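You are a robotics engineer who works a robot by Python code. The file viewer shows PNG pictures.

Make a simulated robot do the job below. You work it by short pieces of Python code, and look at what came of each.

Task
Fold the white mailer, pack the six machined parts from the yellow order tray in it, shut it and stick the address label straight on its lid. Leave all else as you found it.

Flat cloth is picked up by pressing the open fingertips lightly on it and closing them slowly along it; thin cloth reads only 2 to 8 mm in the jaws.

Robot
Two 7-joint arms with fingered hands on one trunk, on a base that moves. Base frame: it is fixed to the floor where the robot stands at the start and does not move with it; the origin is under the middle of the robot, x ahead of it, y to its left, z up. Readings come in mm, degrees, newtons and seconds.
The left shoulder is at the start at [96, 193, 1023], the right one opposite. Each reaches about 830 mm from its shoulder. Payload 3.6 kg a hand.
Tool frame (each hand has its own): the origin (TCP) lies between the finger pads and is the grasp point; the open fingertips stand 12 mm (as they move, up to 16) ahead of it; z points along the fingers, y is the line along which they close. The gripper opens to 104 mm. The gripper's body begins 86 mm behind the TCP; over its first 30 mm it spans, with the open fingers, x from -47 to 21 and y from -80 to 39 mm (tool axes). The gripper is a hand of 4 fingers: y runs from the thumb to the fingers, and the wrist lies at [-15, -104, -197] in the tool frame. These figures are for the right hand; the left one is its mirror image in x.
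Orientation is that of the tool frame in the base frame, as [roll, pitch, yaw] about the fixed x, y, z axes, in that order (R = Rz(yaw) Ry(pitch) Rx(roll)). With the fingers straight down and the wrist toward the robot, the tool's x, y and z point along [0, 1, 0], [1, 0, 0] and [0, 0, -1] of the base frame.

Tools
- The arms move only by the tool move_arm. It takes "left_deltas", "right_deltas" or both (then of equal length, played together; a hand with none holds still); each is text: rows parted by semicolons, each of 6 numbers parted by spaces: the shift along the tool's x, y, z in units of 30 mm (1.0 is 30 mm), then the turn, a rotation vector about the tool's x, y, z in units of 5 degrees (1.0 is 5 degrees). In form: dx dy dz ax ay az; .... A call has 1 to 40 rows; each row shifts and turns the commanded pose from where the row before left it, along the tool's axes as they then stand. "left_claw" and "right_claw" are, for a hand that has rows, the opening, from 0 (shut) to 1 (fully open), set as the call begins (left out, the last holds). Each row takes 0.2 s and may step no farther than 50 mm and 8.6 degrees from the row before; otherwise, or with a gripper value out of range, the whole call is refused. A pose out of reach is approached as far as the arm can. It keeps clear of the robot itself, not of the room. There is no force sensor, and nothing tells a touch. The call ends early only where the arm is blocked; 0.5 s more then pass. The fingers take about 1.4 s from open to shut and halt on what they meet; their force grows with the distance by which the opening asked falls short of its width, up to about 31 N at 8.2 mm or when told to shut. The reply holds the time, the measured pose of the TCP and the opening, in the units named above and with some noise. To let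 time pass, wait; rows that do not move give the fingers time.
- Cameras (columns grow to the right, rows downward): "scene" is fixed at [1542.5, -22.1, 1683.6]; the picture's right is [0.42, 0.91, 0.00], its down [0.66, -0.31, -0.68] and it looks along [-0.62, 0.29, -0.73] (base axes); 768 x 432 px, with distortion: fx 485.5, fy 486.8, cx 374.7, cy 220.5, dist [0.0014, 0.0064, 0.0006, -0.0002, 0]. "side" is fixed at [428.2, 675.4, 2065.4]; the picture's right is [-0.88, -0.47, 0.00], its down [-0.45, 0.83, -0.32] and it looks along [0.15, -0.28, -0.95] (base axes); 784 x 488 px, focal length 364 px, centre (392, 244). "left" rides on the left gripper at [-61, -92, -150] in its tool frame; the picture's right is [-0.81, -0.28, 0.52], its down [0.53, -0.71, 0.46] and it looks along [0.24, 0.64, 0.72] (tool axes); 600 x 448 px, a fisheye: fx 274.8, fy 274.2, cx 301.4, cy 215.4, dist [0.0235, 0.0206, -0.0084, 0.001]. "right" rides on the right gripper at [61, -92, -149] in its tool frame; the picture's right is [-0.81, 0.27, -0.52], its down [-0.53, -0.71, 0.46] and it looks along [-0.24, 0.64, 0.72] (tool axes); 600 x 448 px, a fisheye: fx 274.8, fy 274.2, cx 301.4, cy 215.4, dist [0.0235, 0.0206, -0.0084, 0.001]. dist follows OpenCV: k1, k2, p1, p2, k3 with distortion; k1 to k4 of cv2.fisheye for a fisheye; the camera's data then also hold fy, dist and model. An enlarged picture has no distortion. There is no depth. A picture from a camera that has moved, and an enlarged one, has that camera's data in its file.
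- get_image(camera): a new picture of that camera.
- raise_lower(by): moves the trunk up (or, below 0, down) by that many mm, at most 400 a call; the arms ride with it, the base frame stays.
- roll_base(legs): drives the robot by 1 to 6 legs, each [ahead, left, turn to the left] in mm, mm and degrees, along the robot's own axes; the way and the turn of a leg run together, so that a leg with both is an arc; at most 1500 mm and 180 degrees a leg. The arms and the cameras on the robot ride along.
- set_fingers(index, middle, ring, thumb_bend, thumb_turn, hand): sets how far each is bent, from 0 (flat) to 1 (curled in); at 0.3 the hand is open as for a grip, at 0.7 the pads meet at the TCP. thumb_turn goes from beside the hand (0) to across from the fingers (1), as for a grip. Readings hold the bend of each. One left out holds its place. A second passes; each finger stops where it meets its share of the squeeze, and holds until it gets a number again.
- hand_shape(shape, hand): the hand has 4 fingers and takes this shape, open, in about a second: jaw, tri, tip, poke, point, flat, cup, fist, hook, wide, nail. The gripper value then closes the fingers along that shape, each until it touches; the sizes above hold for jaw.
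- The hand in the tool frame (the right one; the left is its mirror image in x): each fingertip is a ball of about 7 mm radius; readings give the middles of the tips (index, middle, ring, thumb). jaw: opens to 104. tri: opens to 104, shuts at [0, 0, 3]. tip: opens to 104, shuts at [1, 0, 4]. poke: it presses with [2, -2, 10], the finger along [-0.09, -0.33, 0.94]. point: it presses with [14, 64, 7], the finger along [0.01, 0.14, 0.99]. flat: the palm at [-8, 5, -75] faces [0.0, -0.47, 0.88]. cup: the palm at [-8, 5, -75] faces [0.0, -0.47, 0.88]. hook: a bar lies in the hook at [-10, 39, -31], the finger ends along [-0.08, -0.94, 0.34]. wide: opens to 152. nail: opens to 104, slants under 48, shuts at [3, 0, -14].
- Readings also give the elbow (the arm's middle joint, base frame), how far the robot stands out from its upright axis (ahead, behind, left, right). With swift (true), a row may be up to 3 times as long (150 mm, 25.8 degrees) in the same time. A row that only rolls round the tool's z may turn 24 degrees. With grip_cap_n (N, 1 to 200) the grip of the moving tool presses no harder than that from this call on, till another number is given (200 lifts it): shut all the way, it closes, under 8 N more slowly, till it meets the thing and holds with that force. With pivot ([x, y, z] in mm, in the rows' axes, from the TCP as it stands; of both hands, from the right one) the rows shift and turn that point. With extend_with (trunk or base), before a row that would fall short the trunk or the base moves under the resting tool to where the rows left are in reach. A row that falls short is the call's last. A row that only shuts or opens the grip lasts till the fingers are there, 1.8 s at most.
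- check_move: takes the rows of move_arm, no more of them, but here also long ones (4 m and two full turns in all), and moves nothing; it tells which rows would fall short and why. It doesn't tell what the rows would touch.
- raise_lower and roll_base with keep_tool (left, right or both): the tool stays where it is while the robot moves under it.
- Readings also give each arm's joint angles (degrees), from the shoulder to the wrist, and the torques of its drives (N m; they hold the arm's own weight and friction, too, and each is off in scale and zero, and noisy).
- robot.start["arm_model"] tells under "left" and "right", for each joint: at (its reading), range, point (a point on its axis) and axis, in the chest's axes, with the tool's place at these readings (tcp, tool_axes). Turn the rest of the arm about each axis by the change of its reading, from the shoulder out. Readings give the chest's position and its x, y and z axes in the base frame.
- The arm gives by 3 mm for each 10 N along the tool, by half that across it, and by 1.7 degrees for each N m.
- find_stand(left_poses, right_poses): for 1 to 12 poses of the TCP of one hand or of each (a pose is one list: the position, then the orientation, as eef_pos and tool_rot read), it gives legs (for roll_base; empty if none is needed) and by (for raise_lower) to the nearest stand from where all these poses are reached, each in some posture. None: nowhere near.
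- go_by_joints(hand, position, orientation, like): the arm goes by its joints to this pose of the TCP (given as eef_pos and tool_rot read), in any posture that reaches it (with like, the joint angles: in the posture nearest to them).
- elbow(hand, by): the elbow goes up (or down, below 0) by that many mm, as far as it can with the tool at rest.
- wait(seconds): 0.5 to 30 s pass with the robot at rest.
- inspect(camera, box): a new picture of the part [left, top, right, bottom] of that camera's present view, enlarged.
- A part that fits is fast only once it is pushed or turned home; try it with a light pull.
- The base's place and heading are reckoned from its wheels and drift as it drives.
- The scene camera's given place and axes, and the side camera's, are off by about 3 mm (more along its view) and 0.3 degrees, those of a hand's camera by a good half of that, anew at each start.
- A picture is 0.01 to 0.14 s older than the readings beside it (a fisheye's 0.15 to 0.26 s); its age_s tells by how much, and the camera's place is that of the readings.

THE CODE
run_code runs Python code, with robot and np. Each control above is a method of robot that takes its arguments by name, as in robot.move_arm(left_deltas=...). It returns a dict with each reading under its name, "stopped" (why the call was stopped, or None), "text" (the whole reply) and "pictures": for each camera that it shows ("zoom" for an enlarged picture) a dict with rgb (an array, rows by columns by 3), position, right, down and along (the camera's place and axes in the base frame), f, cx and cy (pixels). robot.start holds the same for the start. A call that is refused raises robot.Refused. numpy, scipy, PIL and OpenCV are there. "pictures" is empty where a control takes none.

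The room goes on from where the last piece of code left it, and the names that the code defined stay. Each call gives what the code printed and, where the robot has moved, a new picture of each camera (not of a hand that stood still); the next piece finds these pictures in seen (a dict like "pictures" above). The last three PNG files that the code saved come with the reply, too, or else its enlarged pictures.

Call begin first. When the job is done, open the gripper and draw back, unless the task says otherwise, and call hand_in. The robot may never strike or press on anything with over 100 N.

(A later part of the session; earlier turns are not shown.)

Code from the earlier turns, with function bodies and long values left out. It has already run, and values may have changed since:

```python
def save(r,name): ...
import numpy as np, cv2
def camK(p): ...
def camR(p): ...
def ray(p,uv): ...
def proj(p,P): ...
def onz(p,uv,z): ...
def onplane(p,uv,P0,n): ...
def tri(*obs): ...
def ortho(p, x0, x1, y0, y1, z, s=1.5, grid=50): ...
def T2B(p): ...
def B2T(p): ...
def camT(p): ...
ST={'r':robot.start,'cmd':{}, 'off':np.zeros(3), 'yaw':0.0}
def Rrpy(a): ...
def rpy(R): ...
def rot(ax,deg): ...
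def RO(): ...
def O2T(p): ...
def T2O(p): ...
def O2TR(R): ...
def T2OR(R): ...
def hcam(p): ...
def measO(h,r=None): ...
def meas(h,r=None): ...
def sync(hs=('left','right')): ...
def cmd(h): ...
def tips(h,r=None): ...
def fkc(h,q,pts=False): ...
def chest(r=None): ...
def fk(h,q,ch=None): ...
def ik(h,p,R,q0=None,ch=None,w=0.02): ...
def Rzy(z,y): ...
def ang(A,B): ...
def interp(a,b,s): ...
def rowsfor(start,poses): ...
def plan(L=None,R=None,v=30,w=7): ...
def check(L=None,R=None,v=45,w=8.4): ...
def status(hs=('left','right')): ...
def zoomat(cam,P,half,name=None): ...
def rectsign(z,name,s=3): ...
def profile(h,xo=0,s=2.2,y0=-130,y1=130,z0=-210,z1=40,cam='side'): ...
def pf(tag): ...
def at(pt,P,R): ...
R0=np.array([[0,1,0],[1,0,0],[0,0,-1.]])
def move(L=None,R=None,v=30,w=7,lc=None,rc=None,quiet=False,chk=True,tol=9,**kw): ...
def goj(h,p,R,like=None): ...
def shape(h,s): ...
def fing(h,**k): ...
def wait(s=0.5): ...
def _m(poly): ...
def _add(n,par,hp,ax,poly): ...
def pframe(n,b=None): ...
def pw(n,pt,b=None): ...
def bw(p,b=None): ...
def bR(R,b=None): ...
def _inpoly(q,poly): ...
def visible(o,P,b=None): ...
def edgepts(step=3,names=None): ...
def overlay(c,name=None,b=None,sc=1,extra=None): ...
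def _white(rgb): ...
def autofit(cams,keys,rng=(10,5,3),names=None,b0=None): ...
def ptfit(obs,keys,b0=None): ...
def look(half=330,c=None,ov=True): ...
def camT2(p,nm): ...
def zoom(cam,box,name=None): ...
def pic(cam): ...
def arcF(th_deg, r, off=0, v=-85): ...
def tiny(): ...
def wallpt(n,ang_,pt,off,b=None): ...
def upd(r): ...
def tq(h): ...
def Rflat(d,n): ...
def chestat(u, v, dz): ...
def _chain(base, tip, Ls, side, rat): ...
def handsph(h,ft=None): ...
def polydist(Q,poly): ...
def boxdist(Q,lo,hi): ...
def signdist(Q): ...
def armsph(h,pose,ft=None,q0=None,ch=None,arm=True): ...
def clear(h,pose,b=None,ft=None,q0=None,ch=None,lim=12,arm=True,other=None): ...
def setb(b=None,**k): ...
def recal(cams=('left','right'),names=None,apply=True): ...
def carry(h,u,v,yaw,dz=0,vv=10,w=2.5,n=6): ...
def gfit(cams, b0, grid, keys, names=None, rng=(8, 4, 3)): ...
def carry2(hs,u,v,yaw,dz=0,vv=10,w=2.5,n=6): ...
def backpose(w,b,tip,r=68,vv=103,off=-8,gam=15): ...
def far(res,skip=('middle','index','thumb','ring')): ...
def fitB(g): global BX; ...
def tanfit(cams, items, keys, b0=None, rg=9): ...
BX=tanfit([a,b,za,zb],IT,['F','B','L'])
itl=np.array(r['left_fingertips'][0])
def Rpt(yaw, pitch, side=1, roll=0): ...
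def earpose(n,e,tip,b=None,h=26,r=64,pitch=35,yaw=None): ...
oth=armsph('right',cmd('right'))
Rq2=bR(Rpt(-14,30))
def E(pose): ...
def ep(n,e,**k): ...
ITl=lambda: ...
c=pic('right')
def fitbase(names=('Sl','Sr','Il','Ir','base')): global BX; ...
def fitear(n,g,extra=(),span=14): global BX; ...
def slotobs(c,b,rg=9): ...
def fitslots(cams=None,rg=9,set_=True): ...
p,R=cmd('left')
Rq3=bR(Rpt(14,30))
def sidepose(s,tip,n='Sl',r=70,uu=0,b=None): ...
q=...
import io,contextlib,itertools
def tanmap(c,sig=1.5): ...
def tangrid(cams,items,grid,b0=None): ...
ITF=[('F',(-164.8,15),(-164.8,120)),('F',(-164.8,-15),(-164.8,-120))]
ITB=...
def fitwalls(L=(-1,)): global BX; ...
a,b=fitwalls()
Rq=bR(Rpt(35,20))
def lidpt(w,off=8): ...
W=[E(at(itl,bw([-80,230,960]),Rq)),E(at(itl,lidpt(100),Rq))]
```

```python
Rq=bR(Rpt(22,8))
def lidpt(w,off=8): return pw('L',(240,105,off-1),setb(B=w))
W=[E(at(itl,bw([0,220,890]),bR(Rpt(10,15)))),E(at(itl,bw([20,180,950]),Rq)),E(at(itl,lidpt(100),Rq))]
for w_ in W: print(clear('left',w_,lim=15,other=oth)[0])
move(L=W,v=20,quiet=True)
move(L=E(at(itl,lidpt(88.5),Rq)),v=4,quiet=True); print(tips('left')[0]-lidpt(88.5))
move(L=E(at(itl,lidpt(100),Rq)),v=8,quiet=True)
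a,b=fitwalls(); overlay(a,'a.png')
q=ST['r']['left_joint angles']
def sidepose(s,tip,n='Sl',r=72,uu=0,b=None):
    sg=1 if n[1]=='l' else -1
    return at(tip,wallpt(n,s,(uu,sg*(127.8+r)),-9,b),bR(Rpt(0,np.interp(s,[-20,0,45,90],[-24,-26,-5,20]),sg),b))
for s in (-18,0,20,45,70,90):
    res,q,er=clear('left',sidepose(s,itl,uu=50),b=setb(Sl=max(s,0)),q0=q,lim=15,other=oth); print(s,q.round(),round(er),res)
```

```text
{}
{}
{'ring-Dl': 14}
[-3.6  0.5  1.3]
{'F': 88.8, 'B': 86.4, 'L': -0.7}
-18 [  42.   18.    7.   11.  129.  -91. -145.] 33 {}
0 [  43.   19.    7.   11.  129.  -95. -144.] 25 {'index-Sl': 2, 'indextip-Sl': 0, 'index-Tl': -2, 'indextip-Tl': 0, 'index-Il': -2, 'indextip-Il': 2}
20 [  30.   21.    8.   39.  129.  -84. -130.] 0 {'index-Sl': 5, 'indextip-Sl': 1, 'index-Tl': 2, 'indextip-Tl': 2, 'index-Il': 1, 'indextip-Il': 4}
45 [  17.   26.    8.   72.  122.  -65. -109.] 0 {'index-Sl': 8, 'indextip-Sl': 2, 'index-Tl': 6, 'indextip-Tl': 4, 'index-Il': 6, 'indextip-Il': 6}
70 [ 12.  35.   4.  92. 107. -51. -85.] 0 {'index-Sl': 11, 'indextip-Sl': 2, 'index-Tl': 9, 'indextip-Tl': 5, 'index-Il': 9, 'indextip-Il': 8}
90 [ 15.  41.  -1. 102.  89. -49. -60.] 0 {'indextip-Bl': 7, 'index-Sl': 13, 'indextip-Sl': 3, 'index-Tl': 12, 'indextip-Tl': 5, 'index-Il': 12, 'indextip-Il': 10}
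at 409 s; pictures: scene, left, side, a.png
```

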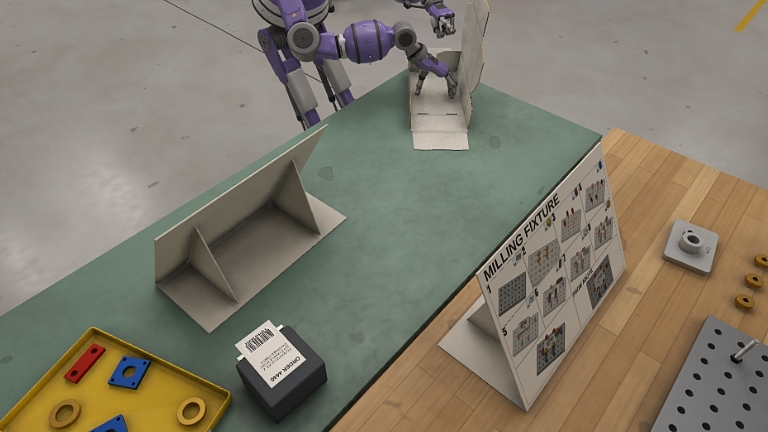

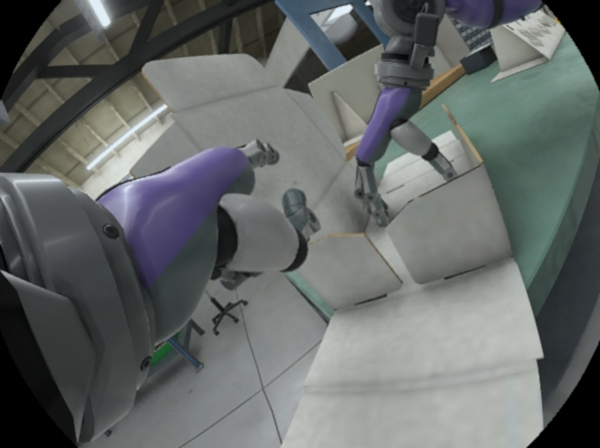

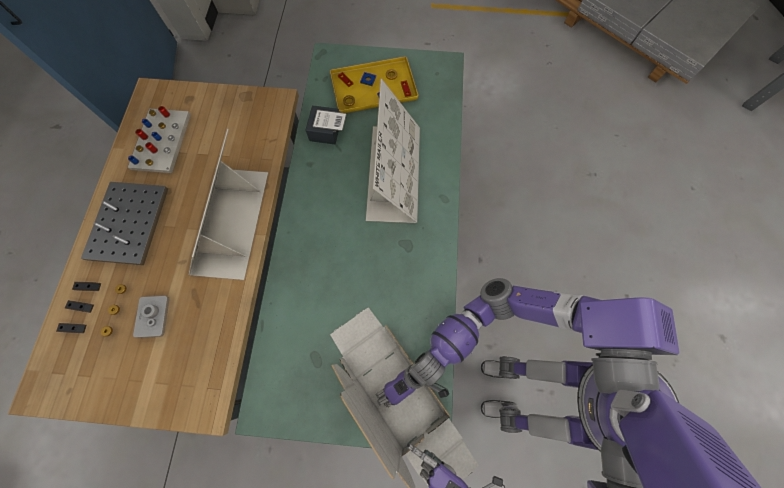

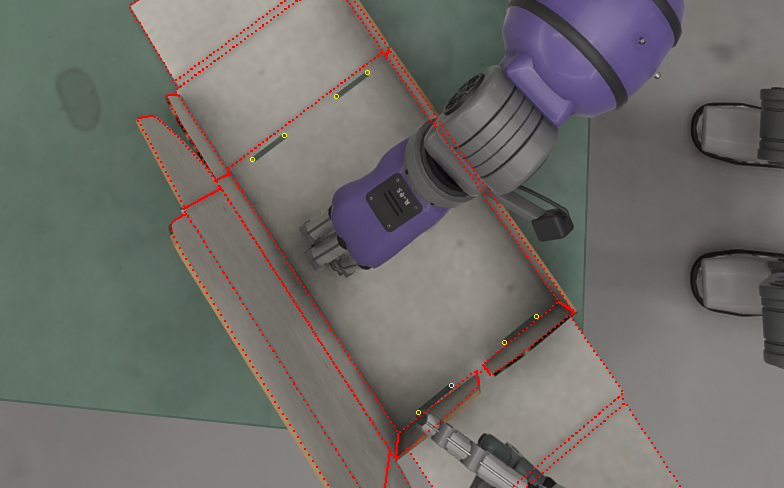

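```python
def sidepose2(s,tip,sd='l',ss=48,uu=10,b=None,pit=None):
    sg=1 if sd=='l' else -1; ps=np.interp(s,[0,17,60,90],[0,6,10,12.5]); bb=setb(b,**{'S'+sd:s,'T'+sd:ps,'I'+sd:ps})
    pit=np.interp(s,[-20,0,40,90],[-12,-14,-8,10]) if pit is None else pit
    return at(tip,pw('I'+sd,(uu,sg*(216+ss),-10),bb),bR(Rpt(0,pit,sg),b)),bb
q=ST['r']['left_joint angles']
for s in (-10,0,20,45,70,85):
    ps,bb=sidepose2(s,itl); res,q,er=clear('left',ps,b=bb if s>=0 else BX,q0=q,lim=15,other=oth); print(s,q.round(),round(er),res)
ps,_=sidepose2(-10,itl); ov=bR(np.eye(3))@[0,1,0]
W=[E(at(itl,bw([10,200,900]),bR(Rpt(0,5)))),(ps[0]+ov*75+[0,0,75],ps[1]),(ps[0]+ov*75,ps[1]),ps]
for w_ in W: print(clear('left',w_,q0=q,lim=15,other=oth)[0])
move(L=W,v=20)
move(L=[sidepose2(s,itl)[0] for s in (0,8,17,30,45)],v=6)
BX.update(Sl=42,Tl=9,Il=9); c=pic('right'); overlay(c,'a.png',sc=1.3); b=zoomat('scene',bw([0,170,860]),130); overlay(b,'b.png');
```

```text
-10 [  30.   17.   36.   27.  101.  -98. -136.] 0 {}
0 [  24.   14.   37.   42.  103.  -97. -128.] 0 {'index-Il': -6, 'indextip-Il': -2}
20 [  15.    9.   39.   72.  103.  -92. -109.] 0 {'index-Il': 4, 'indextip-Il': 1}
45 [ 13.   6.  37.  92.  97. -86. -93.] 0 {'index-Il': 11, 'indextip-Il': 2}
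70 [ 14.   5.  31. 107.  84. -82. -76.] 0 {'indextip-Il': 3}
85 [ 17.   4.  26. 112.  74. -81. -67.] 0 {'indextip-Il': 3}
{}
{}
{}
{}
left hand would fall short: row 17 (row 17: the arm is stretched; short by 15.0 mm and 0.0 degrees; another posture of the arm reaches the last pose; with extend_with the robot looks for a place from which the rows are in reach)

Traceback (most recent call last):
  File "code66", line 12, in <module>
    move(L=W,v=20)
    ~~~~^^^^^^^^^^
RuntimeError: not in reach
at 409 s; pictures: scene, side
```

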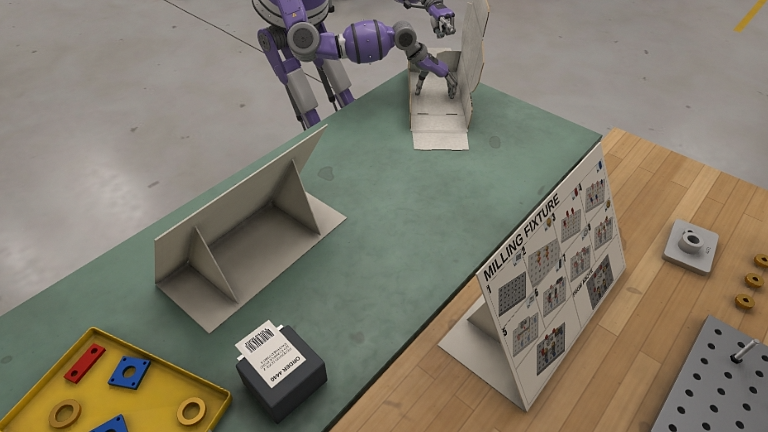

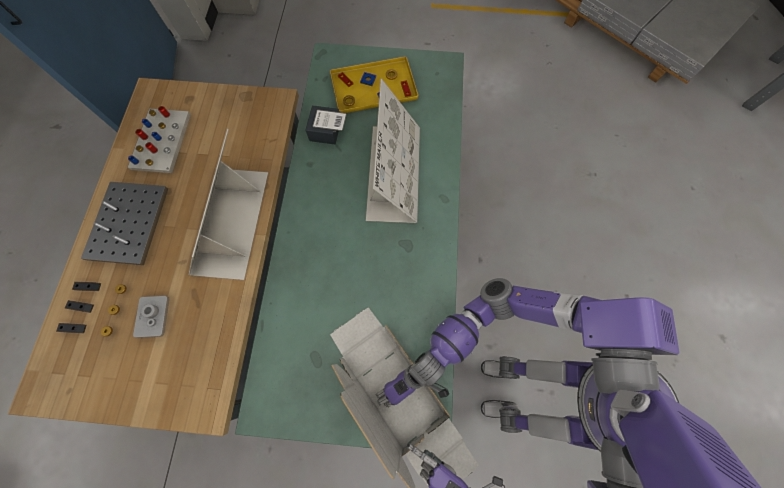

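```python
Rz0=bR(Rpt(0,0))
W=[E(at(itl,bw([10,200,900]),bR(Rpt(0,5)))),at(itl,bw([10,316,870]),Rz0),at(itl,bw([10,316,776]),Rz0),at(itl,bw([10,264,776]),bR(Rpt(0,-6)))]
for w_ in W: res,q,er=clear('left',w_,q0=q,lim=15,other=oth); print(res,round(er))
move(L=W,v=20)
move(L=[sidepose2(s,itl)[0] for s in (0,8,17,30,45)],v=6)
BX.update(Sl=42,Tl=9,Il=9); c=pic('right'); overlay(c,'a.png',sc=1.3); b=zoomat('scene',bw([0,170,860]),130); overlay(b,'b.png');
```

```text
{} 0
{} 0
{} 0
{'index-Il': 7, 'indextip-Il': 14} 0
left t=414 p [-247.1  426.2  689. ] err [ 0.4  2.2 -1.2] 0.3deg w 48.4 q [17, 25, 11, 48, 126, -81, -129] elb [-544.  476.  940.]
left t=420 p [-220.9  392.7  817.2] err [-2.1  1.6 -0.6] 0.3deg w 47.6 q [1, 30, 13, 92, 127, -61, -104] elb [-615.  498.  960.]
at 420 s; pictures: scene, left, side, a.png, b.png
```

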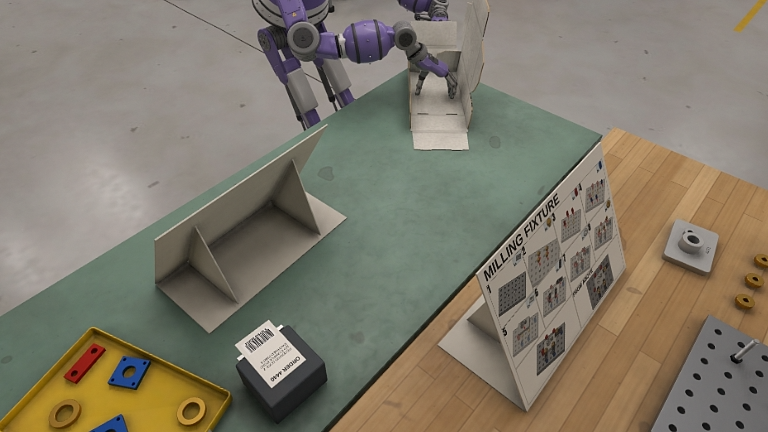

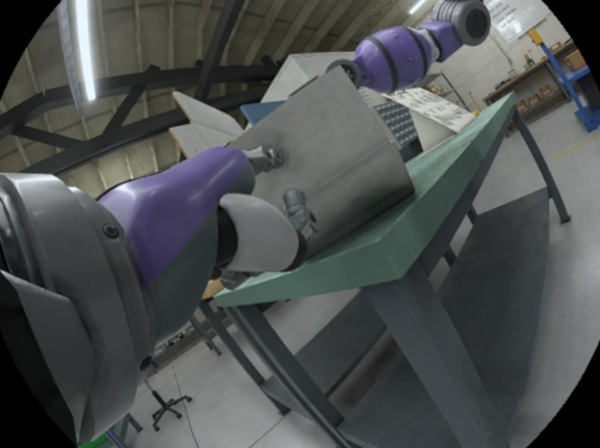

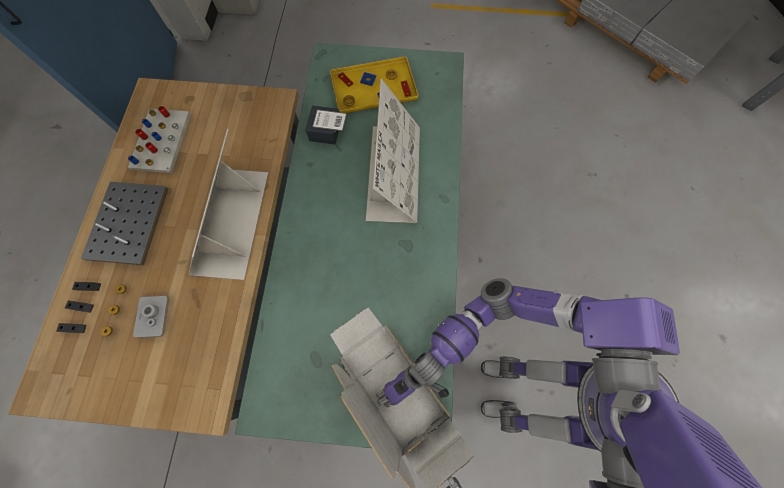

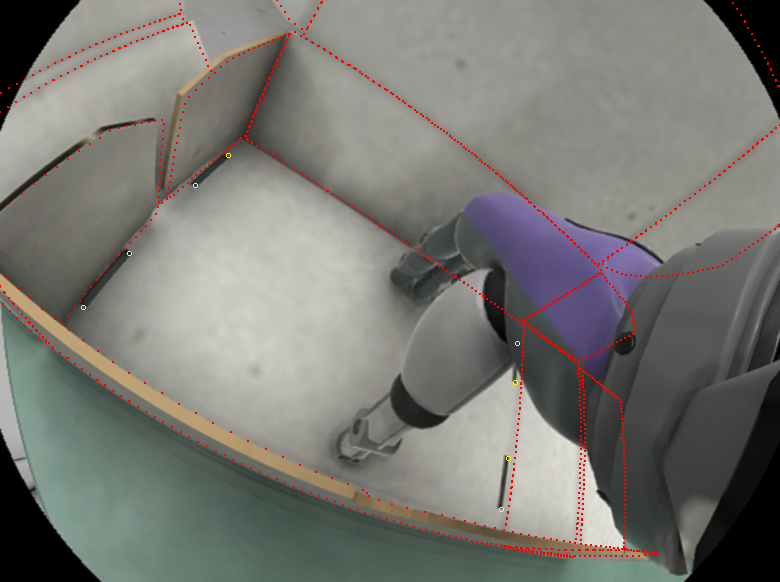

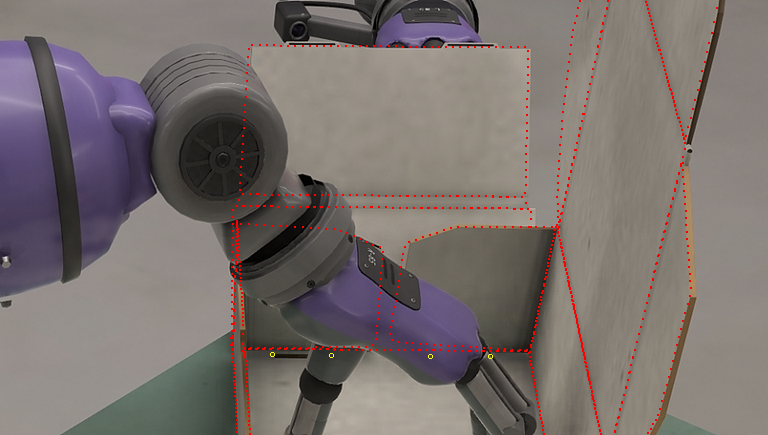

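```python
move(L=[sidepose2(s,itl)[0] for s in (57,68,78,87)],v=6)
def ITS(sd):
    sg=1 if sd=='l' else -1
    return [('S'+sd,(x,sg*135),(x,sg*207)) for x in (-85,85)]+[('I'+sd,(x*81.2,sg*219),(x*78.5,sg*293)) for x in (-1,1)]+[('I'+sd,(a,sg*295),(c,sg*295)) for a,c in ((-77,-63),(-27,27),(63,77))]
def fitside(sd,S,P,show=True,extra=()):
    global BX
    sg=1 if sd=='l' else -1
    a=zoomat('side',bw([0,sg*110,880]),120); b=zoomat('scene',bw([0,sg*110,880]),110); cams=[a,b]+[pic(c) for c in extra]
    best=None; T=[tanmap(c,2.0) for c in cams]
    A=[(n,np.array(p0+(-1,),float)+np.outer(np.linspace(0.08,0.92,10),np.array(p1+(0,))-np.array(p0+(0,)))) for n,p0,p1 in ITS(sd)]
    for s in S:
        for p in P:
            bb=setb(**{'S'+sd:float(s),'T'+sd:p/2,'I'+sd:p/2}); Pw=np.vstack([pw(n,x,bb) for n,x in A]); sc=0
            for c,t in zip(cams,T):
                uv=proj(c,Pw).astype(np.float32); sc+=cv2.remap(t,uv[:,0:1],uv[:,1:2],cv2.INTER_LINEAR).sum()
            if best is None or sc>best[0]: best=(sc,bb,s,p)
    BX=best[1]; print('side',sd,'S %.0f psi %.0f score %.1f'%(best[2],best[3],best[0]))
    if show: overlay(a,'a.png'); overlay(b,'b.png')
    return cams
fitslots(); cams=fitside('l',np.arange(74,96,1.),np.arange(5,50,2.))
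```

```text
left t=424 p [-169.3  335.6  867.8] err [-1.   2.7 -0.2] 0.3deg w 54.0 q [9, 46, -4, 111, 102, -35, -65] elb [-568.  564. 1001.]
slots 2 [-61.5 176.2  40.9] res 0.4
side l S 84 psi 25 score 4.8
at 424 s; pictures: scene, left, side, a.png, b.png
```

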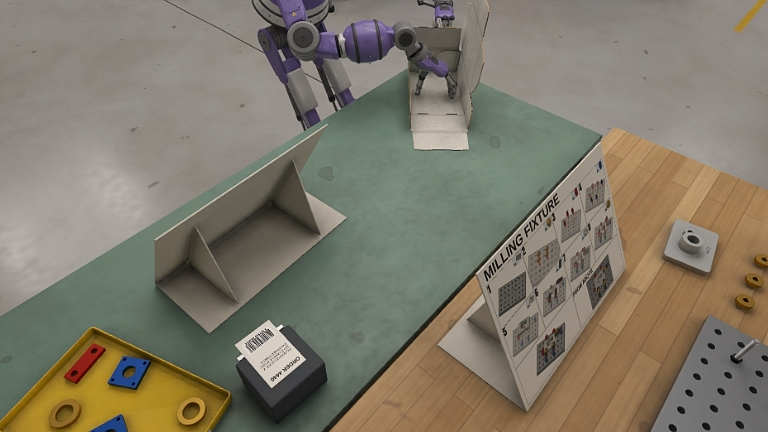

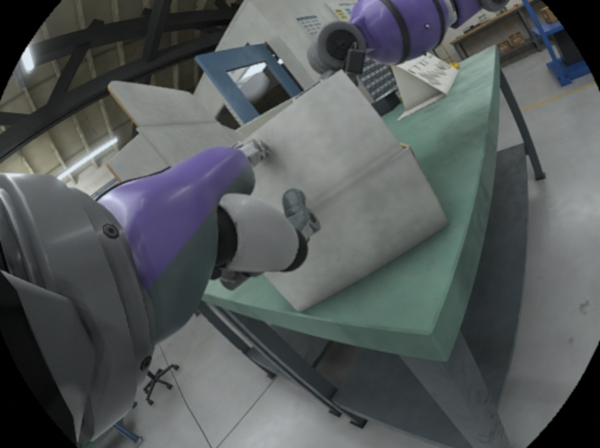

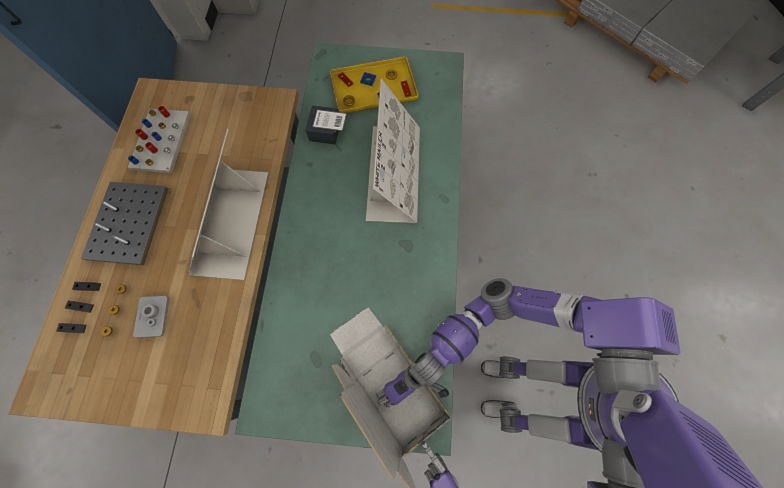

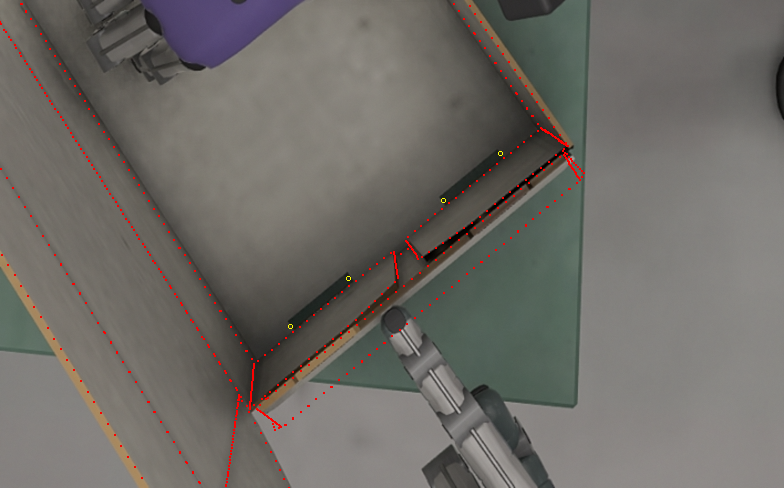

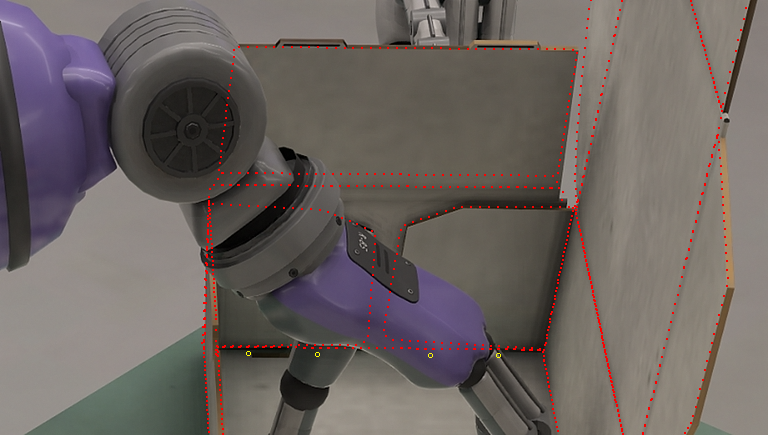

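```python
move(L=[sidepose2(s,itl)[0] for s in (75,60,48)]+[at(itl,bw([10,275,900]),bR(Rpt(0,5)))],v=10)
move(R=[(bw([-6,-15,825]),bR(R0)),(bw([-6,-62,825]),bR(R0))],v=15,quiet=True)
move(R=(bw([-6,-62,807]),bR(R0)),v=4); print(tips('right')[:,2])
shape('left','jaw'); fing('left',index=0,middle=0,ring=0,thumb_bend=0.67,thumb_turn=1); r=wait(1.5); print(r['left_fingertips'],r['left_bend'])
ftL=np.array(r['left_fingertips'])
fitslots(); cams=fitside('l',np.arange(45,70,1.),np.arange(-4,12,2.),extra=['left']); fitwalls()
def RS(phi,sd='l'):
    sg=1 if sd=='l' else -1; a=np.radians(phi)
    return Rzy([0,-sg*np.sin(a),-np.cos(a)],[0,-sg*np.cos(a),np.sin(a)])
def rollpose(S,psi,ss,phi,tip,sd='l',b=None):
    sg=1 if sd=='l' else -1; bb=setb(b,**{'S'+sd:S,'T'+sd:psi/2,'I'+sd:psi/2})
    return at(tip,pw('I'+sd,(-3,sg*(216+ss),-10),bb),bR(RS(phi,sd),b)),bb
oth=armsph('right',cmd('right')); q=ST['r']['left_joint angles']
PATH=[(48,0,50,28),(60,3,50,28),(75,8,52,26),(90,13,54,25),(90,35,56,22),(90,55,60,17),(90,75,65,11),(90,92,70,6)]
for x in PATH:
    ps,bb=rollpose(*x,ftL[1]); res,q,er=clear('left',ps,b=bb,q0=q,lim=12,other=oth); print(x,q.round(),round(er),res)
fin=(bw([-14,124.5,851]),bR(RS(0))); print(clear('left',fin,b=setb(Sl=90,Tl=47,Il=47),q0=q,lim=12,other=oth))
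```

```text
left t=428 p [-264.7  446.9  823.8] err [ 0.3  2.9 -0.6] 0.3deg w 50.6 q [-10, 37, 20, 98, 124, -59, -98] elb [-651.  537. 1003.]
right t=431 p [-24.6 125.6 813.5] err [0.8 0.2 6.5] 1.4deg w 91.8 q [66, 22, -54, 81, 43, -55, 4] elb [-322. -139. 1012.]
[810.5 811.7 815.3 809.3]
[[-9.9, 81.8, -9.9], [11.6, 101.7, -16.4], [32.2, 97.7, -23.6], [1.4, -32.9, 5.7]] [0.12, 0.03, 0.0, 0.32, 1.0]
slots 2 [-61.5 176.2  40.9] res 0.4
side l S 51 psi 10 score 0.5
{'F': 88.9, 'B': 86.2, 'L': -0.5}
(48, 0, 50, 28) [-17.  43.  17. 116. 109. -44. -78.] 0 {'middle-Il': 4, 'middletip-Il': 1, 'ring-Il': 6, 'ringtip-Il': 3}
(60, 3, 50, 28) [-15.  46.  15. 120. 104. -40. -70.] 0 {'middle-Il': 9, 'middletip-Il': 2, 'ringtip-Il': 6}
(75, 8, 52, 26) [ -8.  51.   9. 125.  92. -37. -52.] 0 {'middletip-Il': 2, 'ringtip-Il': 8}
(90, 13, 54, 25) [  3.  48.   1. 126.  79. -41. -38.] 0 {'middletip-Il': 2, 'ringtip-Il': 10}
(90, 35, 56, 22) [ 11.  46.  -4. 126.  70. -46. -30.] 0 {'indextip-Il': 8, 'middletip-Il': 3, 'ringtip-Il': 11}
(90, 55, 60, 17) [ 18.  44.  -9. 126.  63. -54. -22.] 0 {'indextip-Il': 3, 'middletip-Il': 3, 'ringtip-Il': 11}
(90, 75, 65, 11) [ 26.  42. -15. 124.  57. -62. -17.] 0 {'indextip-Il': -2, 'middletip-Il': 3, 'ringtip-Il': 10}
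(90, 92, 70, 6) [ 31.  39. -19. 122.  53. -68. -14.] 0 {'index-Il': 9, 'indextip-Il': -6, 'middletip-Il': 3, 'ringtip-Il': 10}
({'index-Il': -4, 'indextip-Il': 5, 'middle-Il': 2, 'middletip-Il': 11, 'ring-Il': 4, 'ringtip-Il': 6}, array([ 38.9,  33.3, -26.1, 115.1,  47. , -74.2, -12.1]), 0.003209901675362835)
at 435 s; pictures: scene, right, left, side, a.png, b.png
```

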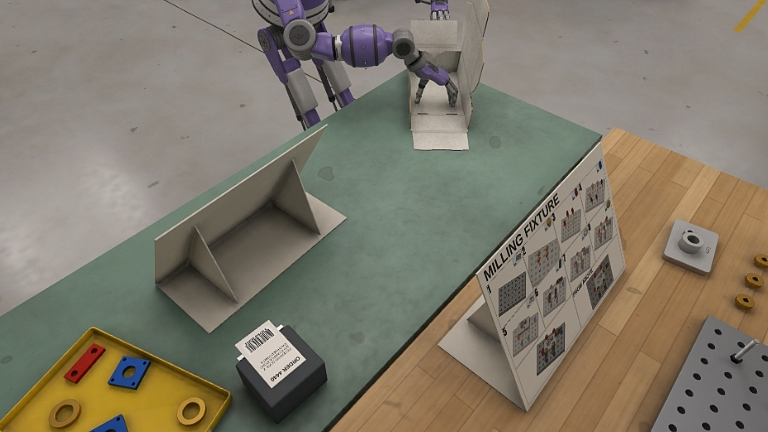

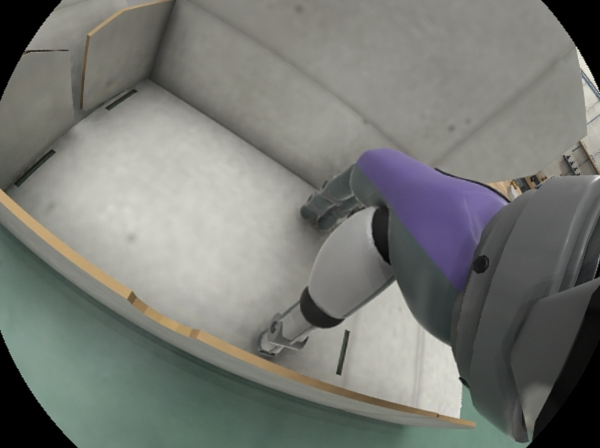

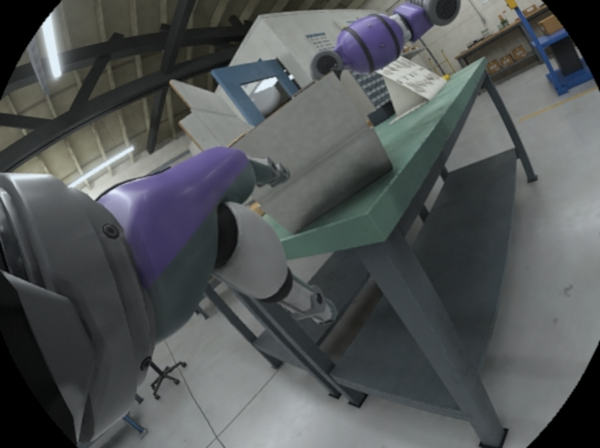

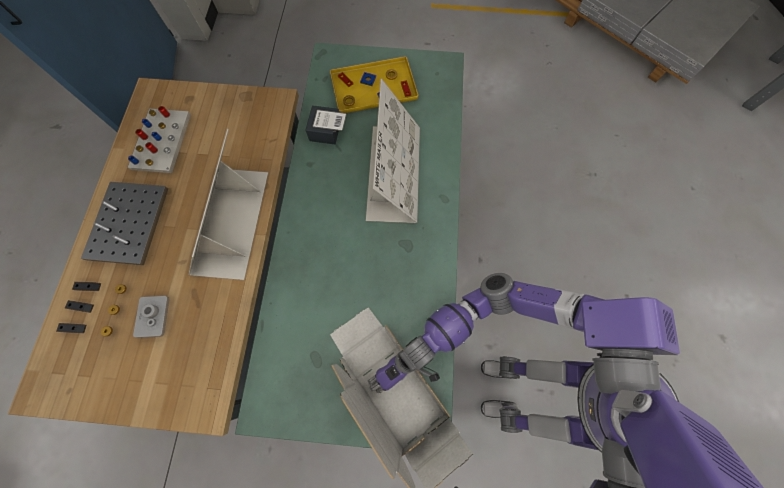

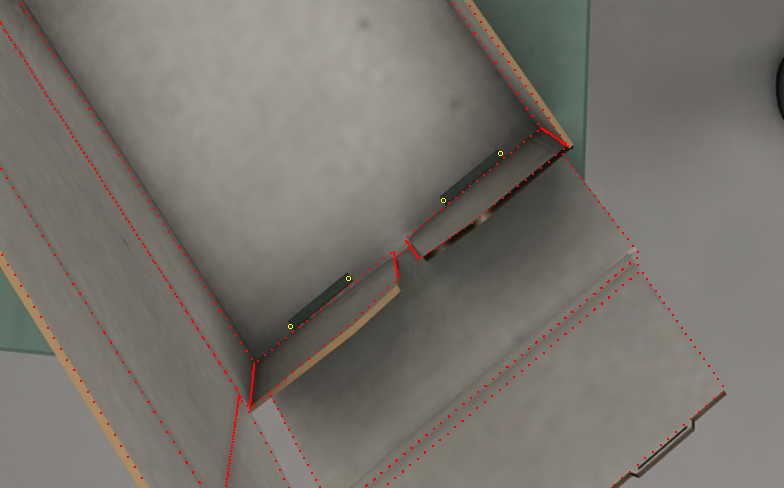

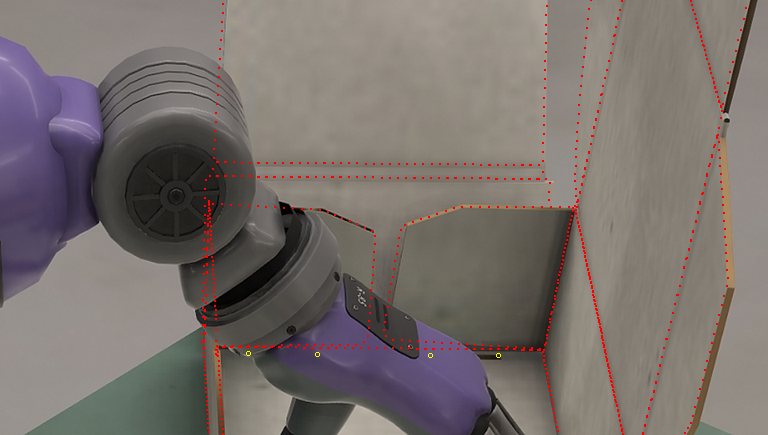

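```python
fing('left',index=0,middle=0,ring=0); wait(.7); fing('left',thumb_bend=0.67); r=wait(1); print(r['left_fingertips'],r['left_bend'])
ftL=np.array(r['left_fingertips'])
for x in PATH:
    ps,bb=rollpose(*x,ftL[1]); res,q,er=clear('left',ps,b=bb,q0=q,lim=12,other=oth); print(x,round(er),res)
print(clear('left',fin,b=setb(Sl=90,Tl=47,Il=47),q0=q,lim=12,other=oth)); tiny()
```

```text
[[-9.9, 81.8, -9.9], [9.9, 105.8, -19.2], [32.2, 97.7, -23.6], [2.8, -28.3, 6.7]] [0.11, 0.0, 0.0, 0.32, 1.0]
(48, 0, 50, 28) 0 {'middle-Il': 8, 'middletip-Il': 1, 'ring-Il': 10, 'ringtip-Il': 8}
(60, 3, 50, 28) 0 {'middletip-Il': 2, 'ringtip-Il': 10}
(75, 8, 52, 26) 0 {'middletip-Il': 2, 'ringtip-Il': 11}
(90, 13, 54, 25) 0 {'middletip-Il': 2, 'ringtip-Il': 11}
(90, 35, 56, 22) 0 {'indextip-Il': 8, 'middletip-Il': 3, 'ringtip-Il': 11}
(90, 55, 60, 17) 0 {'indextip-Il': 1, 'middletip-Il': 3, 'ringtip-Il': 10}
(90, 75, 65, 11) 0 {'index-Il': 11, 'indextip-Il': -5, 'middletip-Il': 3, 'ringtip-Il': 8}
(90, 92, 70, 6) 0 {'index-Il': 6, 'indextip-Il': -6, 'middletip-Il': 3, 'ringtip-Il': 6}
({'index-Il': -4, 'indextip-Il': 5, 'middle-Il': 2, 'ring-Il': 4, 'ringtip-Il': 6}, array([ 32.8,  17. , -11.1, 115.1,  38.8, -86.9, -25.7]), 0.0027848974847226402)
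at 439 s; pictures: scene, left, side, t.png
```

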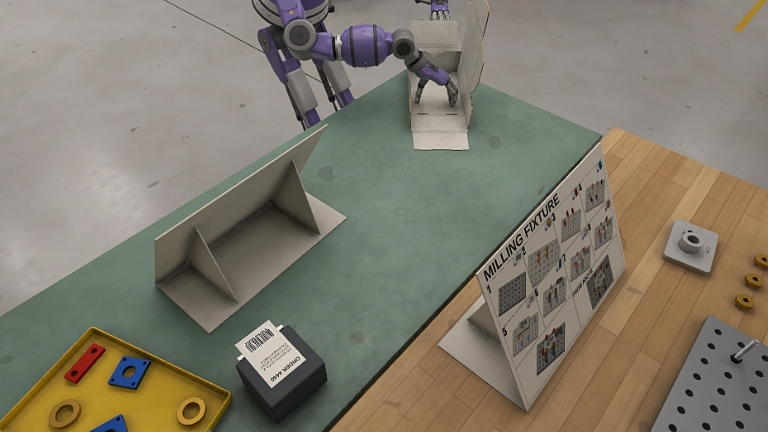

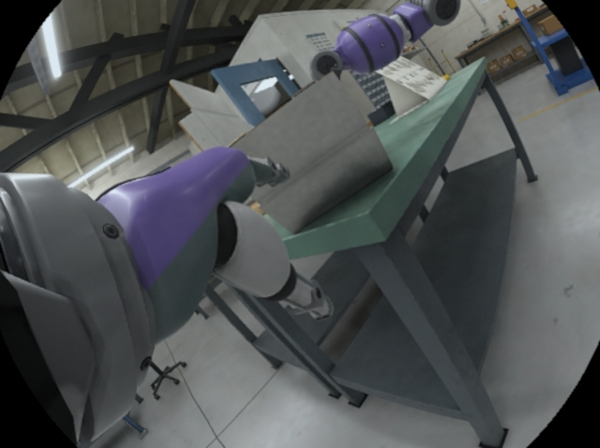

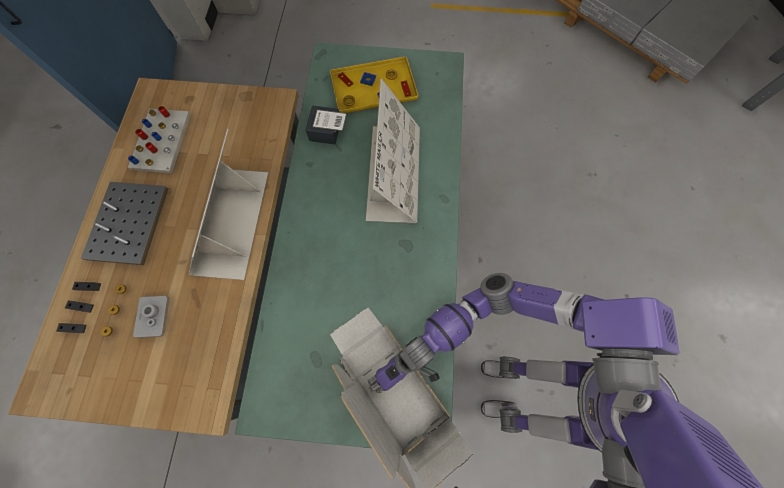

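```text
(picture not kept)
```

```python
move(L=(None,None),grip_cap_n=200,quiet=True)
r=fing('left',index=0.2); r=wait(.7); print(r['left_fingertips'],r['left_bend'])
r=fing('left',index=0.0); r=wait(.7); print(r['left_fingertips'],r['left_bend'])
r=fing('left',thumb_bend=0.67); r=wait(.7); print(r['left_fingertips'],r['left_bend'])
r=fing('left',thumb_bend=0.75); r=wait(.7); print(r['left_fingertips'],r['left_bend']); print(r['text'][:500]); tiny()
```

```text
[[-8.1, 72.5, -4.7], [9.9, 105.8, -19.2], [32.2, 97.7, -23.6], [2.9, -25.1, 5.7]] [0.2, 0.0, 0.0, 0.33, 1.0]
[[-12.0, 95.4, -25.6], [9.9, 105.8, -19.2], [32.2, 97.7, -23.6], [1.3, -22.9, 5.2]] [0.0, 0.0, 0.0, 0.32, 1.0]
[[-12.0, 95.4, -25.6], [9.9, 105.8, -19.2], [32.2, 97.7, -23.6], [1.7, -21.7, 6.4]] [0.0, 0.0, 0.0, 0.32, 1.0]
[[-12.0, 95.4, -25.6], [9.9, 105.8, -19.2], [32.2, 97.7, -23.6], [1.1, -9.0, 4.3]] [0.0, 0.0, 0.0, 0.78, 0.92]
time: 446.7
left_eef_pos: [78.9, 911.1, 822.6]
left_tool_rot: [141.6, -0.3, 63.8]
left_grip_width: 94.4
left_shape: fingers
left_bend: [0.0, 0.0, 0.0, 0.78, 0.92]
left_fingertips: [[-12.0, 95.4, -25.6], [9.9, 105.8, -19.2], [32.2, 97.7, -23.6], [1.1, -9.0, 4.3]]
left_joint angles: [-10.3, 37.3, 20.5, 98.5, 124.5, -58.6, -97.9]
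left_joint torques: [2.12, 8.33, 4.66, 3.91, 0.82, -0.19, 0.07]
left_elbow: [-313.5, 842.7, 1002.6]
right_eef_pos: [424.1, 708.8, 813.6]
right_tool_rot: [178.9, 0.2, 153.7
at 447 s; pictures: scene, right, side, t.png
```

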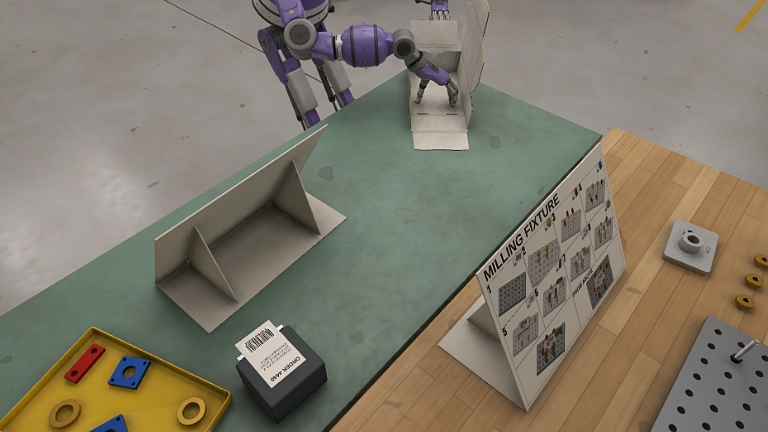

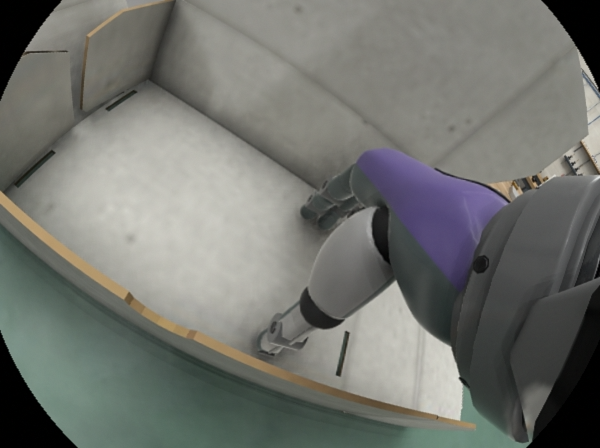

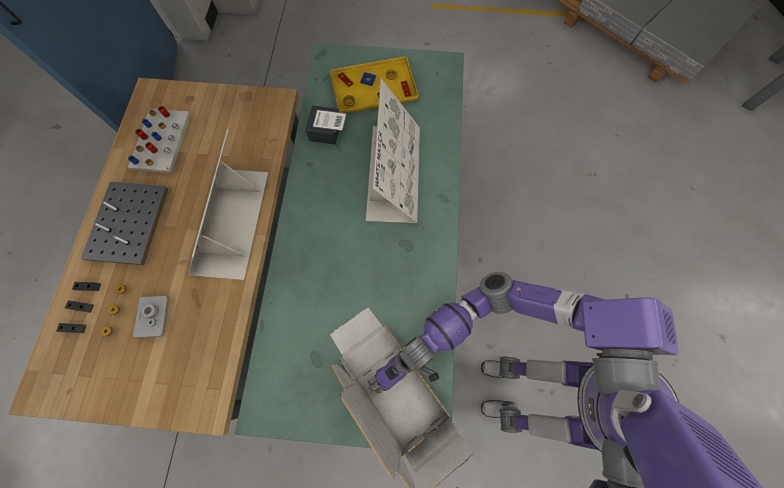

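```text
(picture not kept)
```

```python
ftL=np.array(ST['r']['left_fingertips'])
ps,_=rollpose(*PATH[0],ftL[1]); ov=bR(np.eye(3))@[0,1,0]
move(L=[(ps[0]+ov*25,ps[1])],v=15,quiet=True)
move(L=[E(rollpose(*x,ftL[1])[0]) for x in PATH[:6]],v=6)
fitslots(); cams=fitside('l',np.arange(78,96,1.),np.arange(35,75,2.),extra=['right'])
overlay(pic('right'),'c.png',sc=1.3);
```

```text
left t=455 p [-189.1  300.6  884.8] err [-0.9  2.8  0. ] 0.5deg w 85.1 q [20, 53, -16, 126, 63, -45, -18] elb [-525.  582. 1022.]
slots 2 [-61.4 176.3  41. ] res 0.5
side l S 89 psi 51 score 4.1
at 455 s; pictures: scene, right, left, side, a.png, b.png, c.png
```

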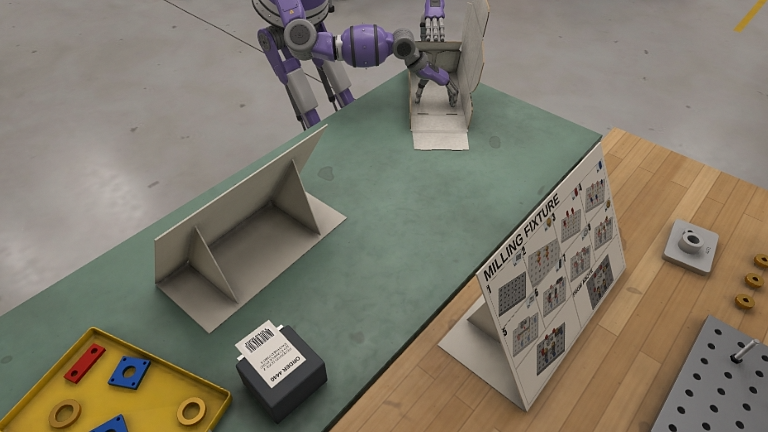

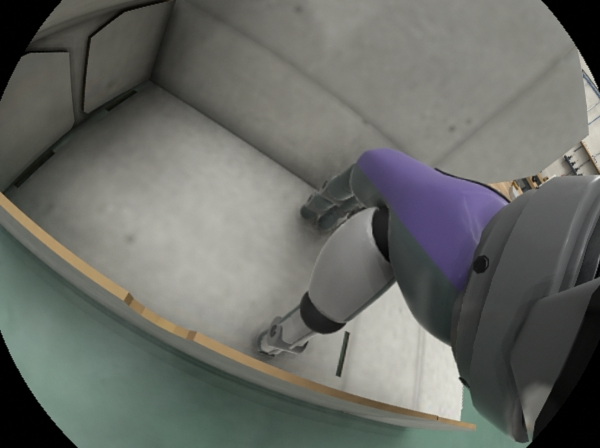

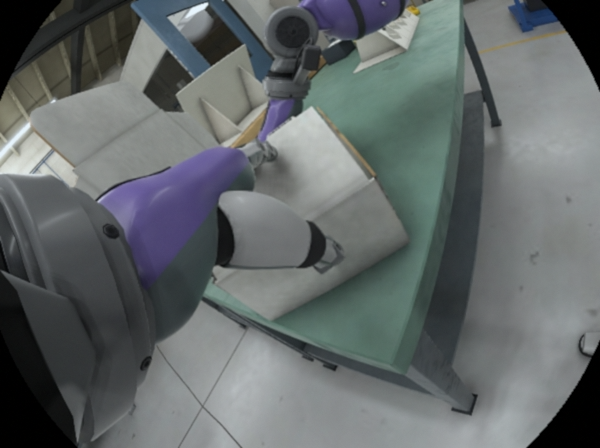

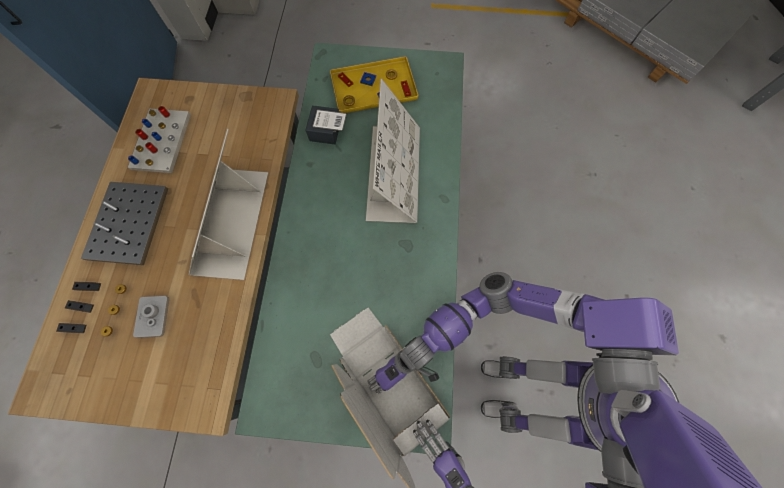

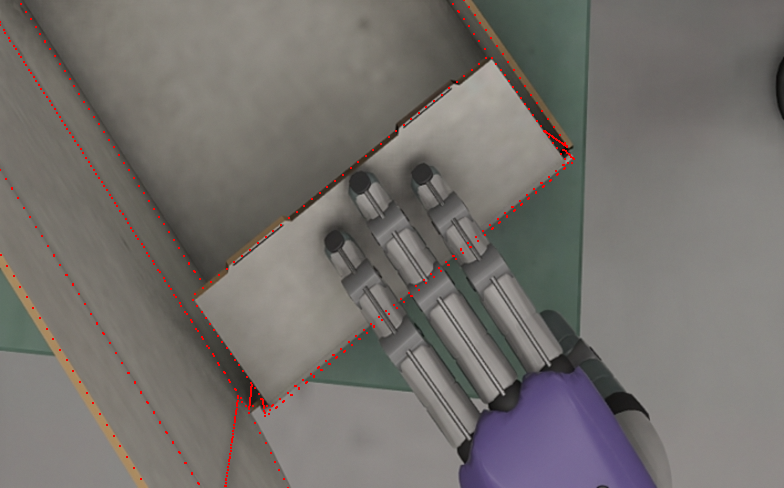

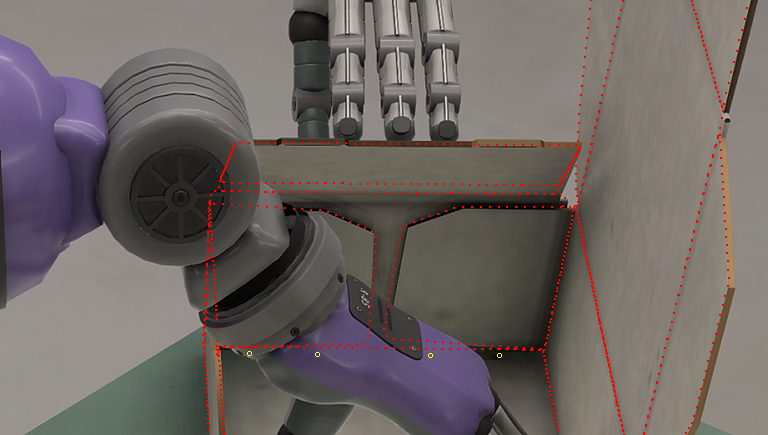

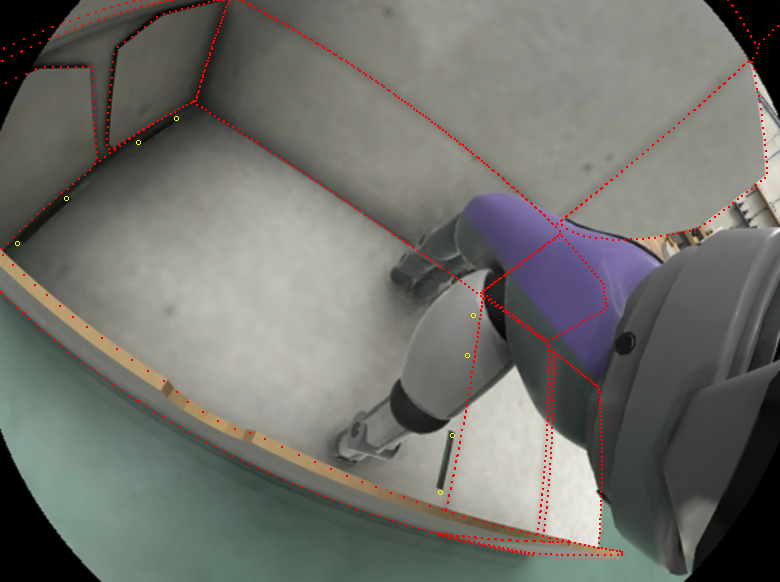

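```python
move(L=[E(rollpose(*x,ftL[1])[0]) for x in ((90,75,62,11),(90,92,66,6))],v=5)
cams=fitside('l',np.arange(78,96,1.),np.arange(75,110,2.),extra=['right'],show=False)
fin=E((bw([-14,127,852]),bR(RS(0))))
move(L=fin,v=4); print(tips('left'))
fitslots(); cams=fitside('l',np.arange(78,96,1.),np.arange(85,125,2.),extra=['right'])
overlay(pic('right'),'c.png',sc=1.3);
```

```text
left t=456 p [-177.7  287.5  869. ] err [-0.7  2.3  1.2] 0.5deg w 84.4 q [33, 46, -25, 123, 54, -61, -10] elb [-479.  557. 1004.]
side l S 91 psi 85 score 2.8
left t=459 p [-157.3  262.2  851.6] err [-1.1  2.7 -1.4] 0.2deg w 98.6 q [42, 39, -32, 116, 49, -70, -8] elb [-440.  524.  991.]
[[-102.6  178.8  880.1]
 [ -79.8  188.2  871.7]
 [ -68.6  209.7  875.6]
 [-185.6  251.3  850.4]]
slots 2 [-61.4 176.3  41. ] res 0.4
side l S 93 psi 93 score 1.5
at 459 s; pictures: scene, left, side, a.png, b.png, c.png
```

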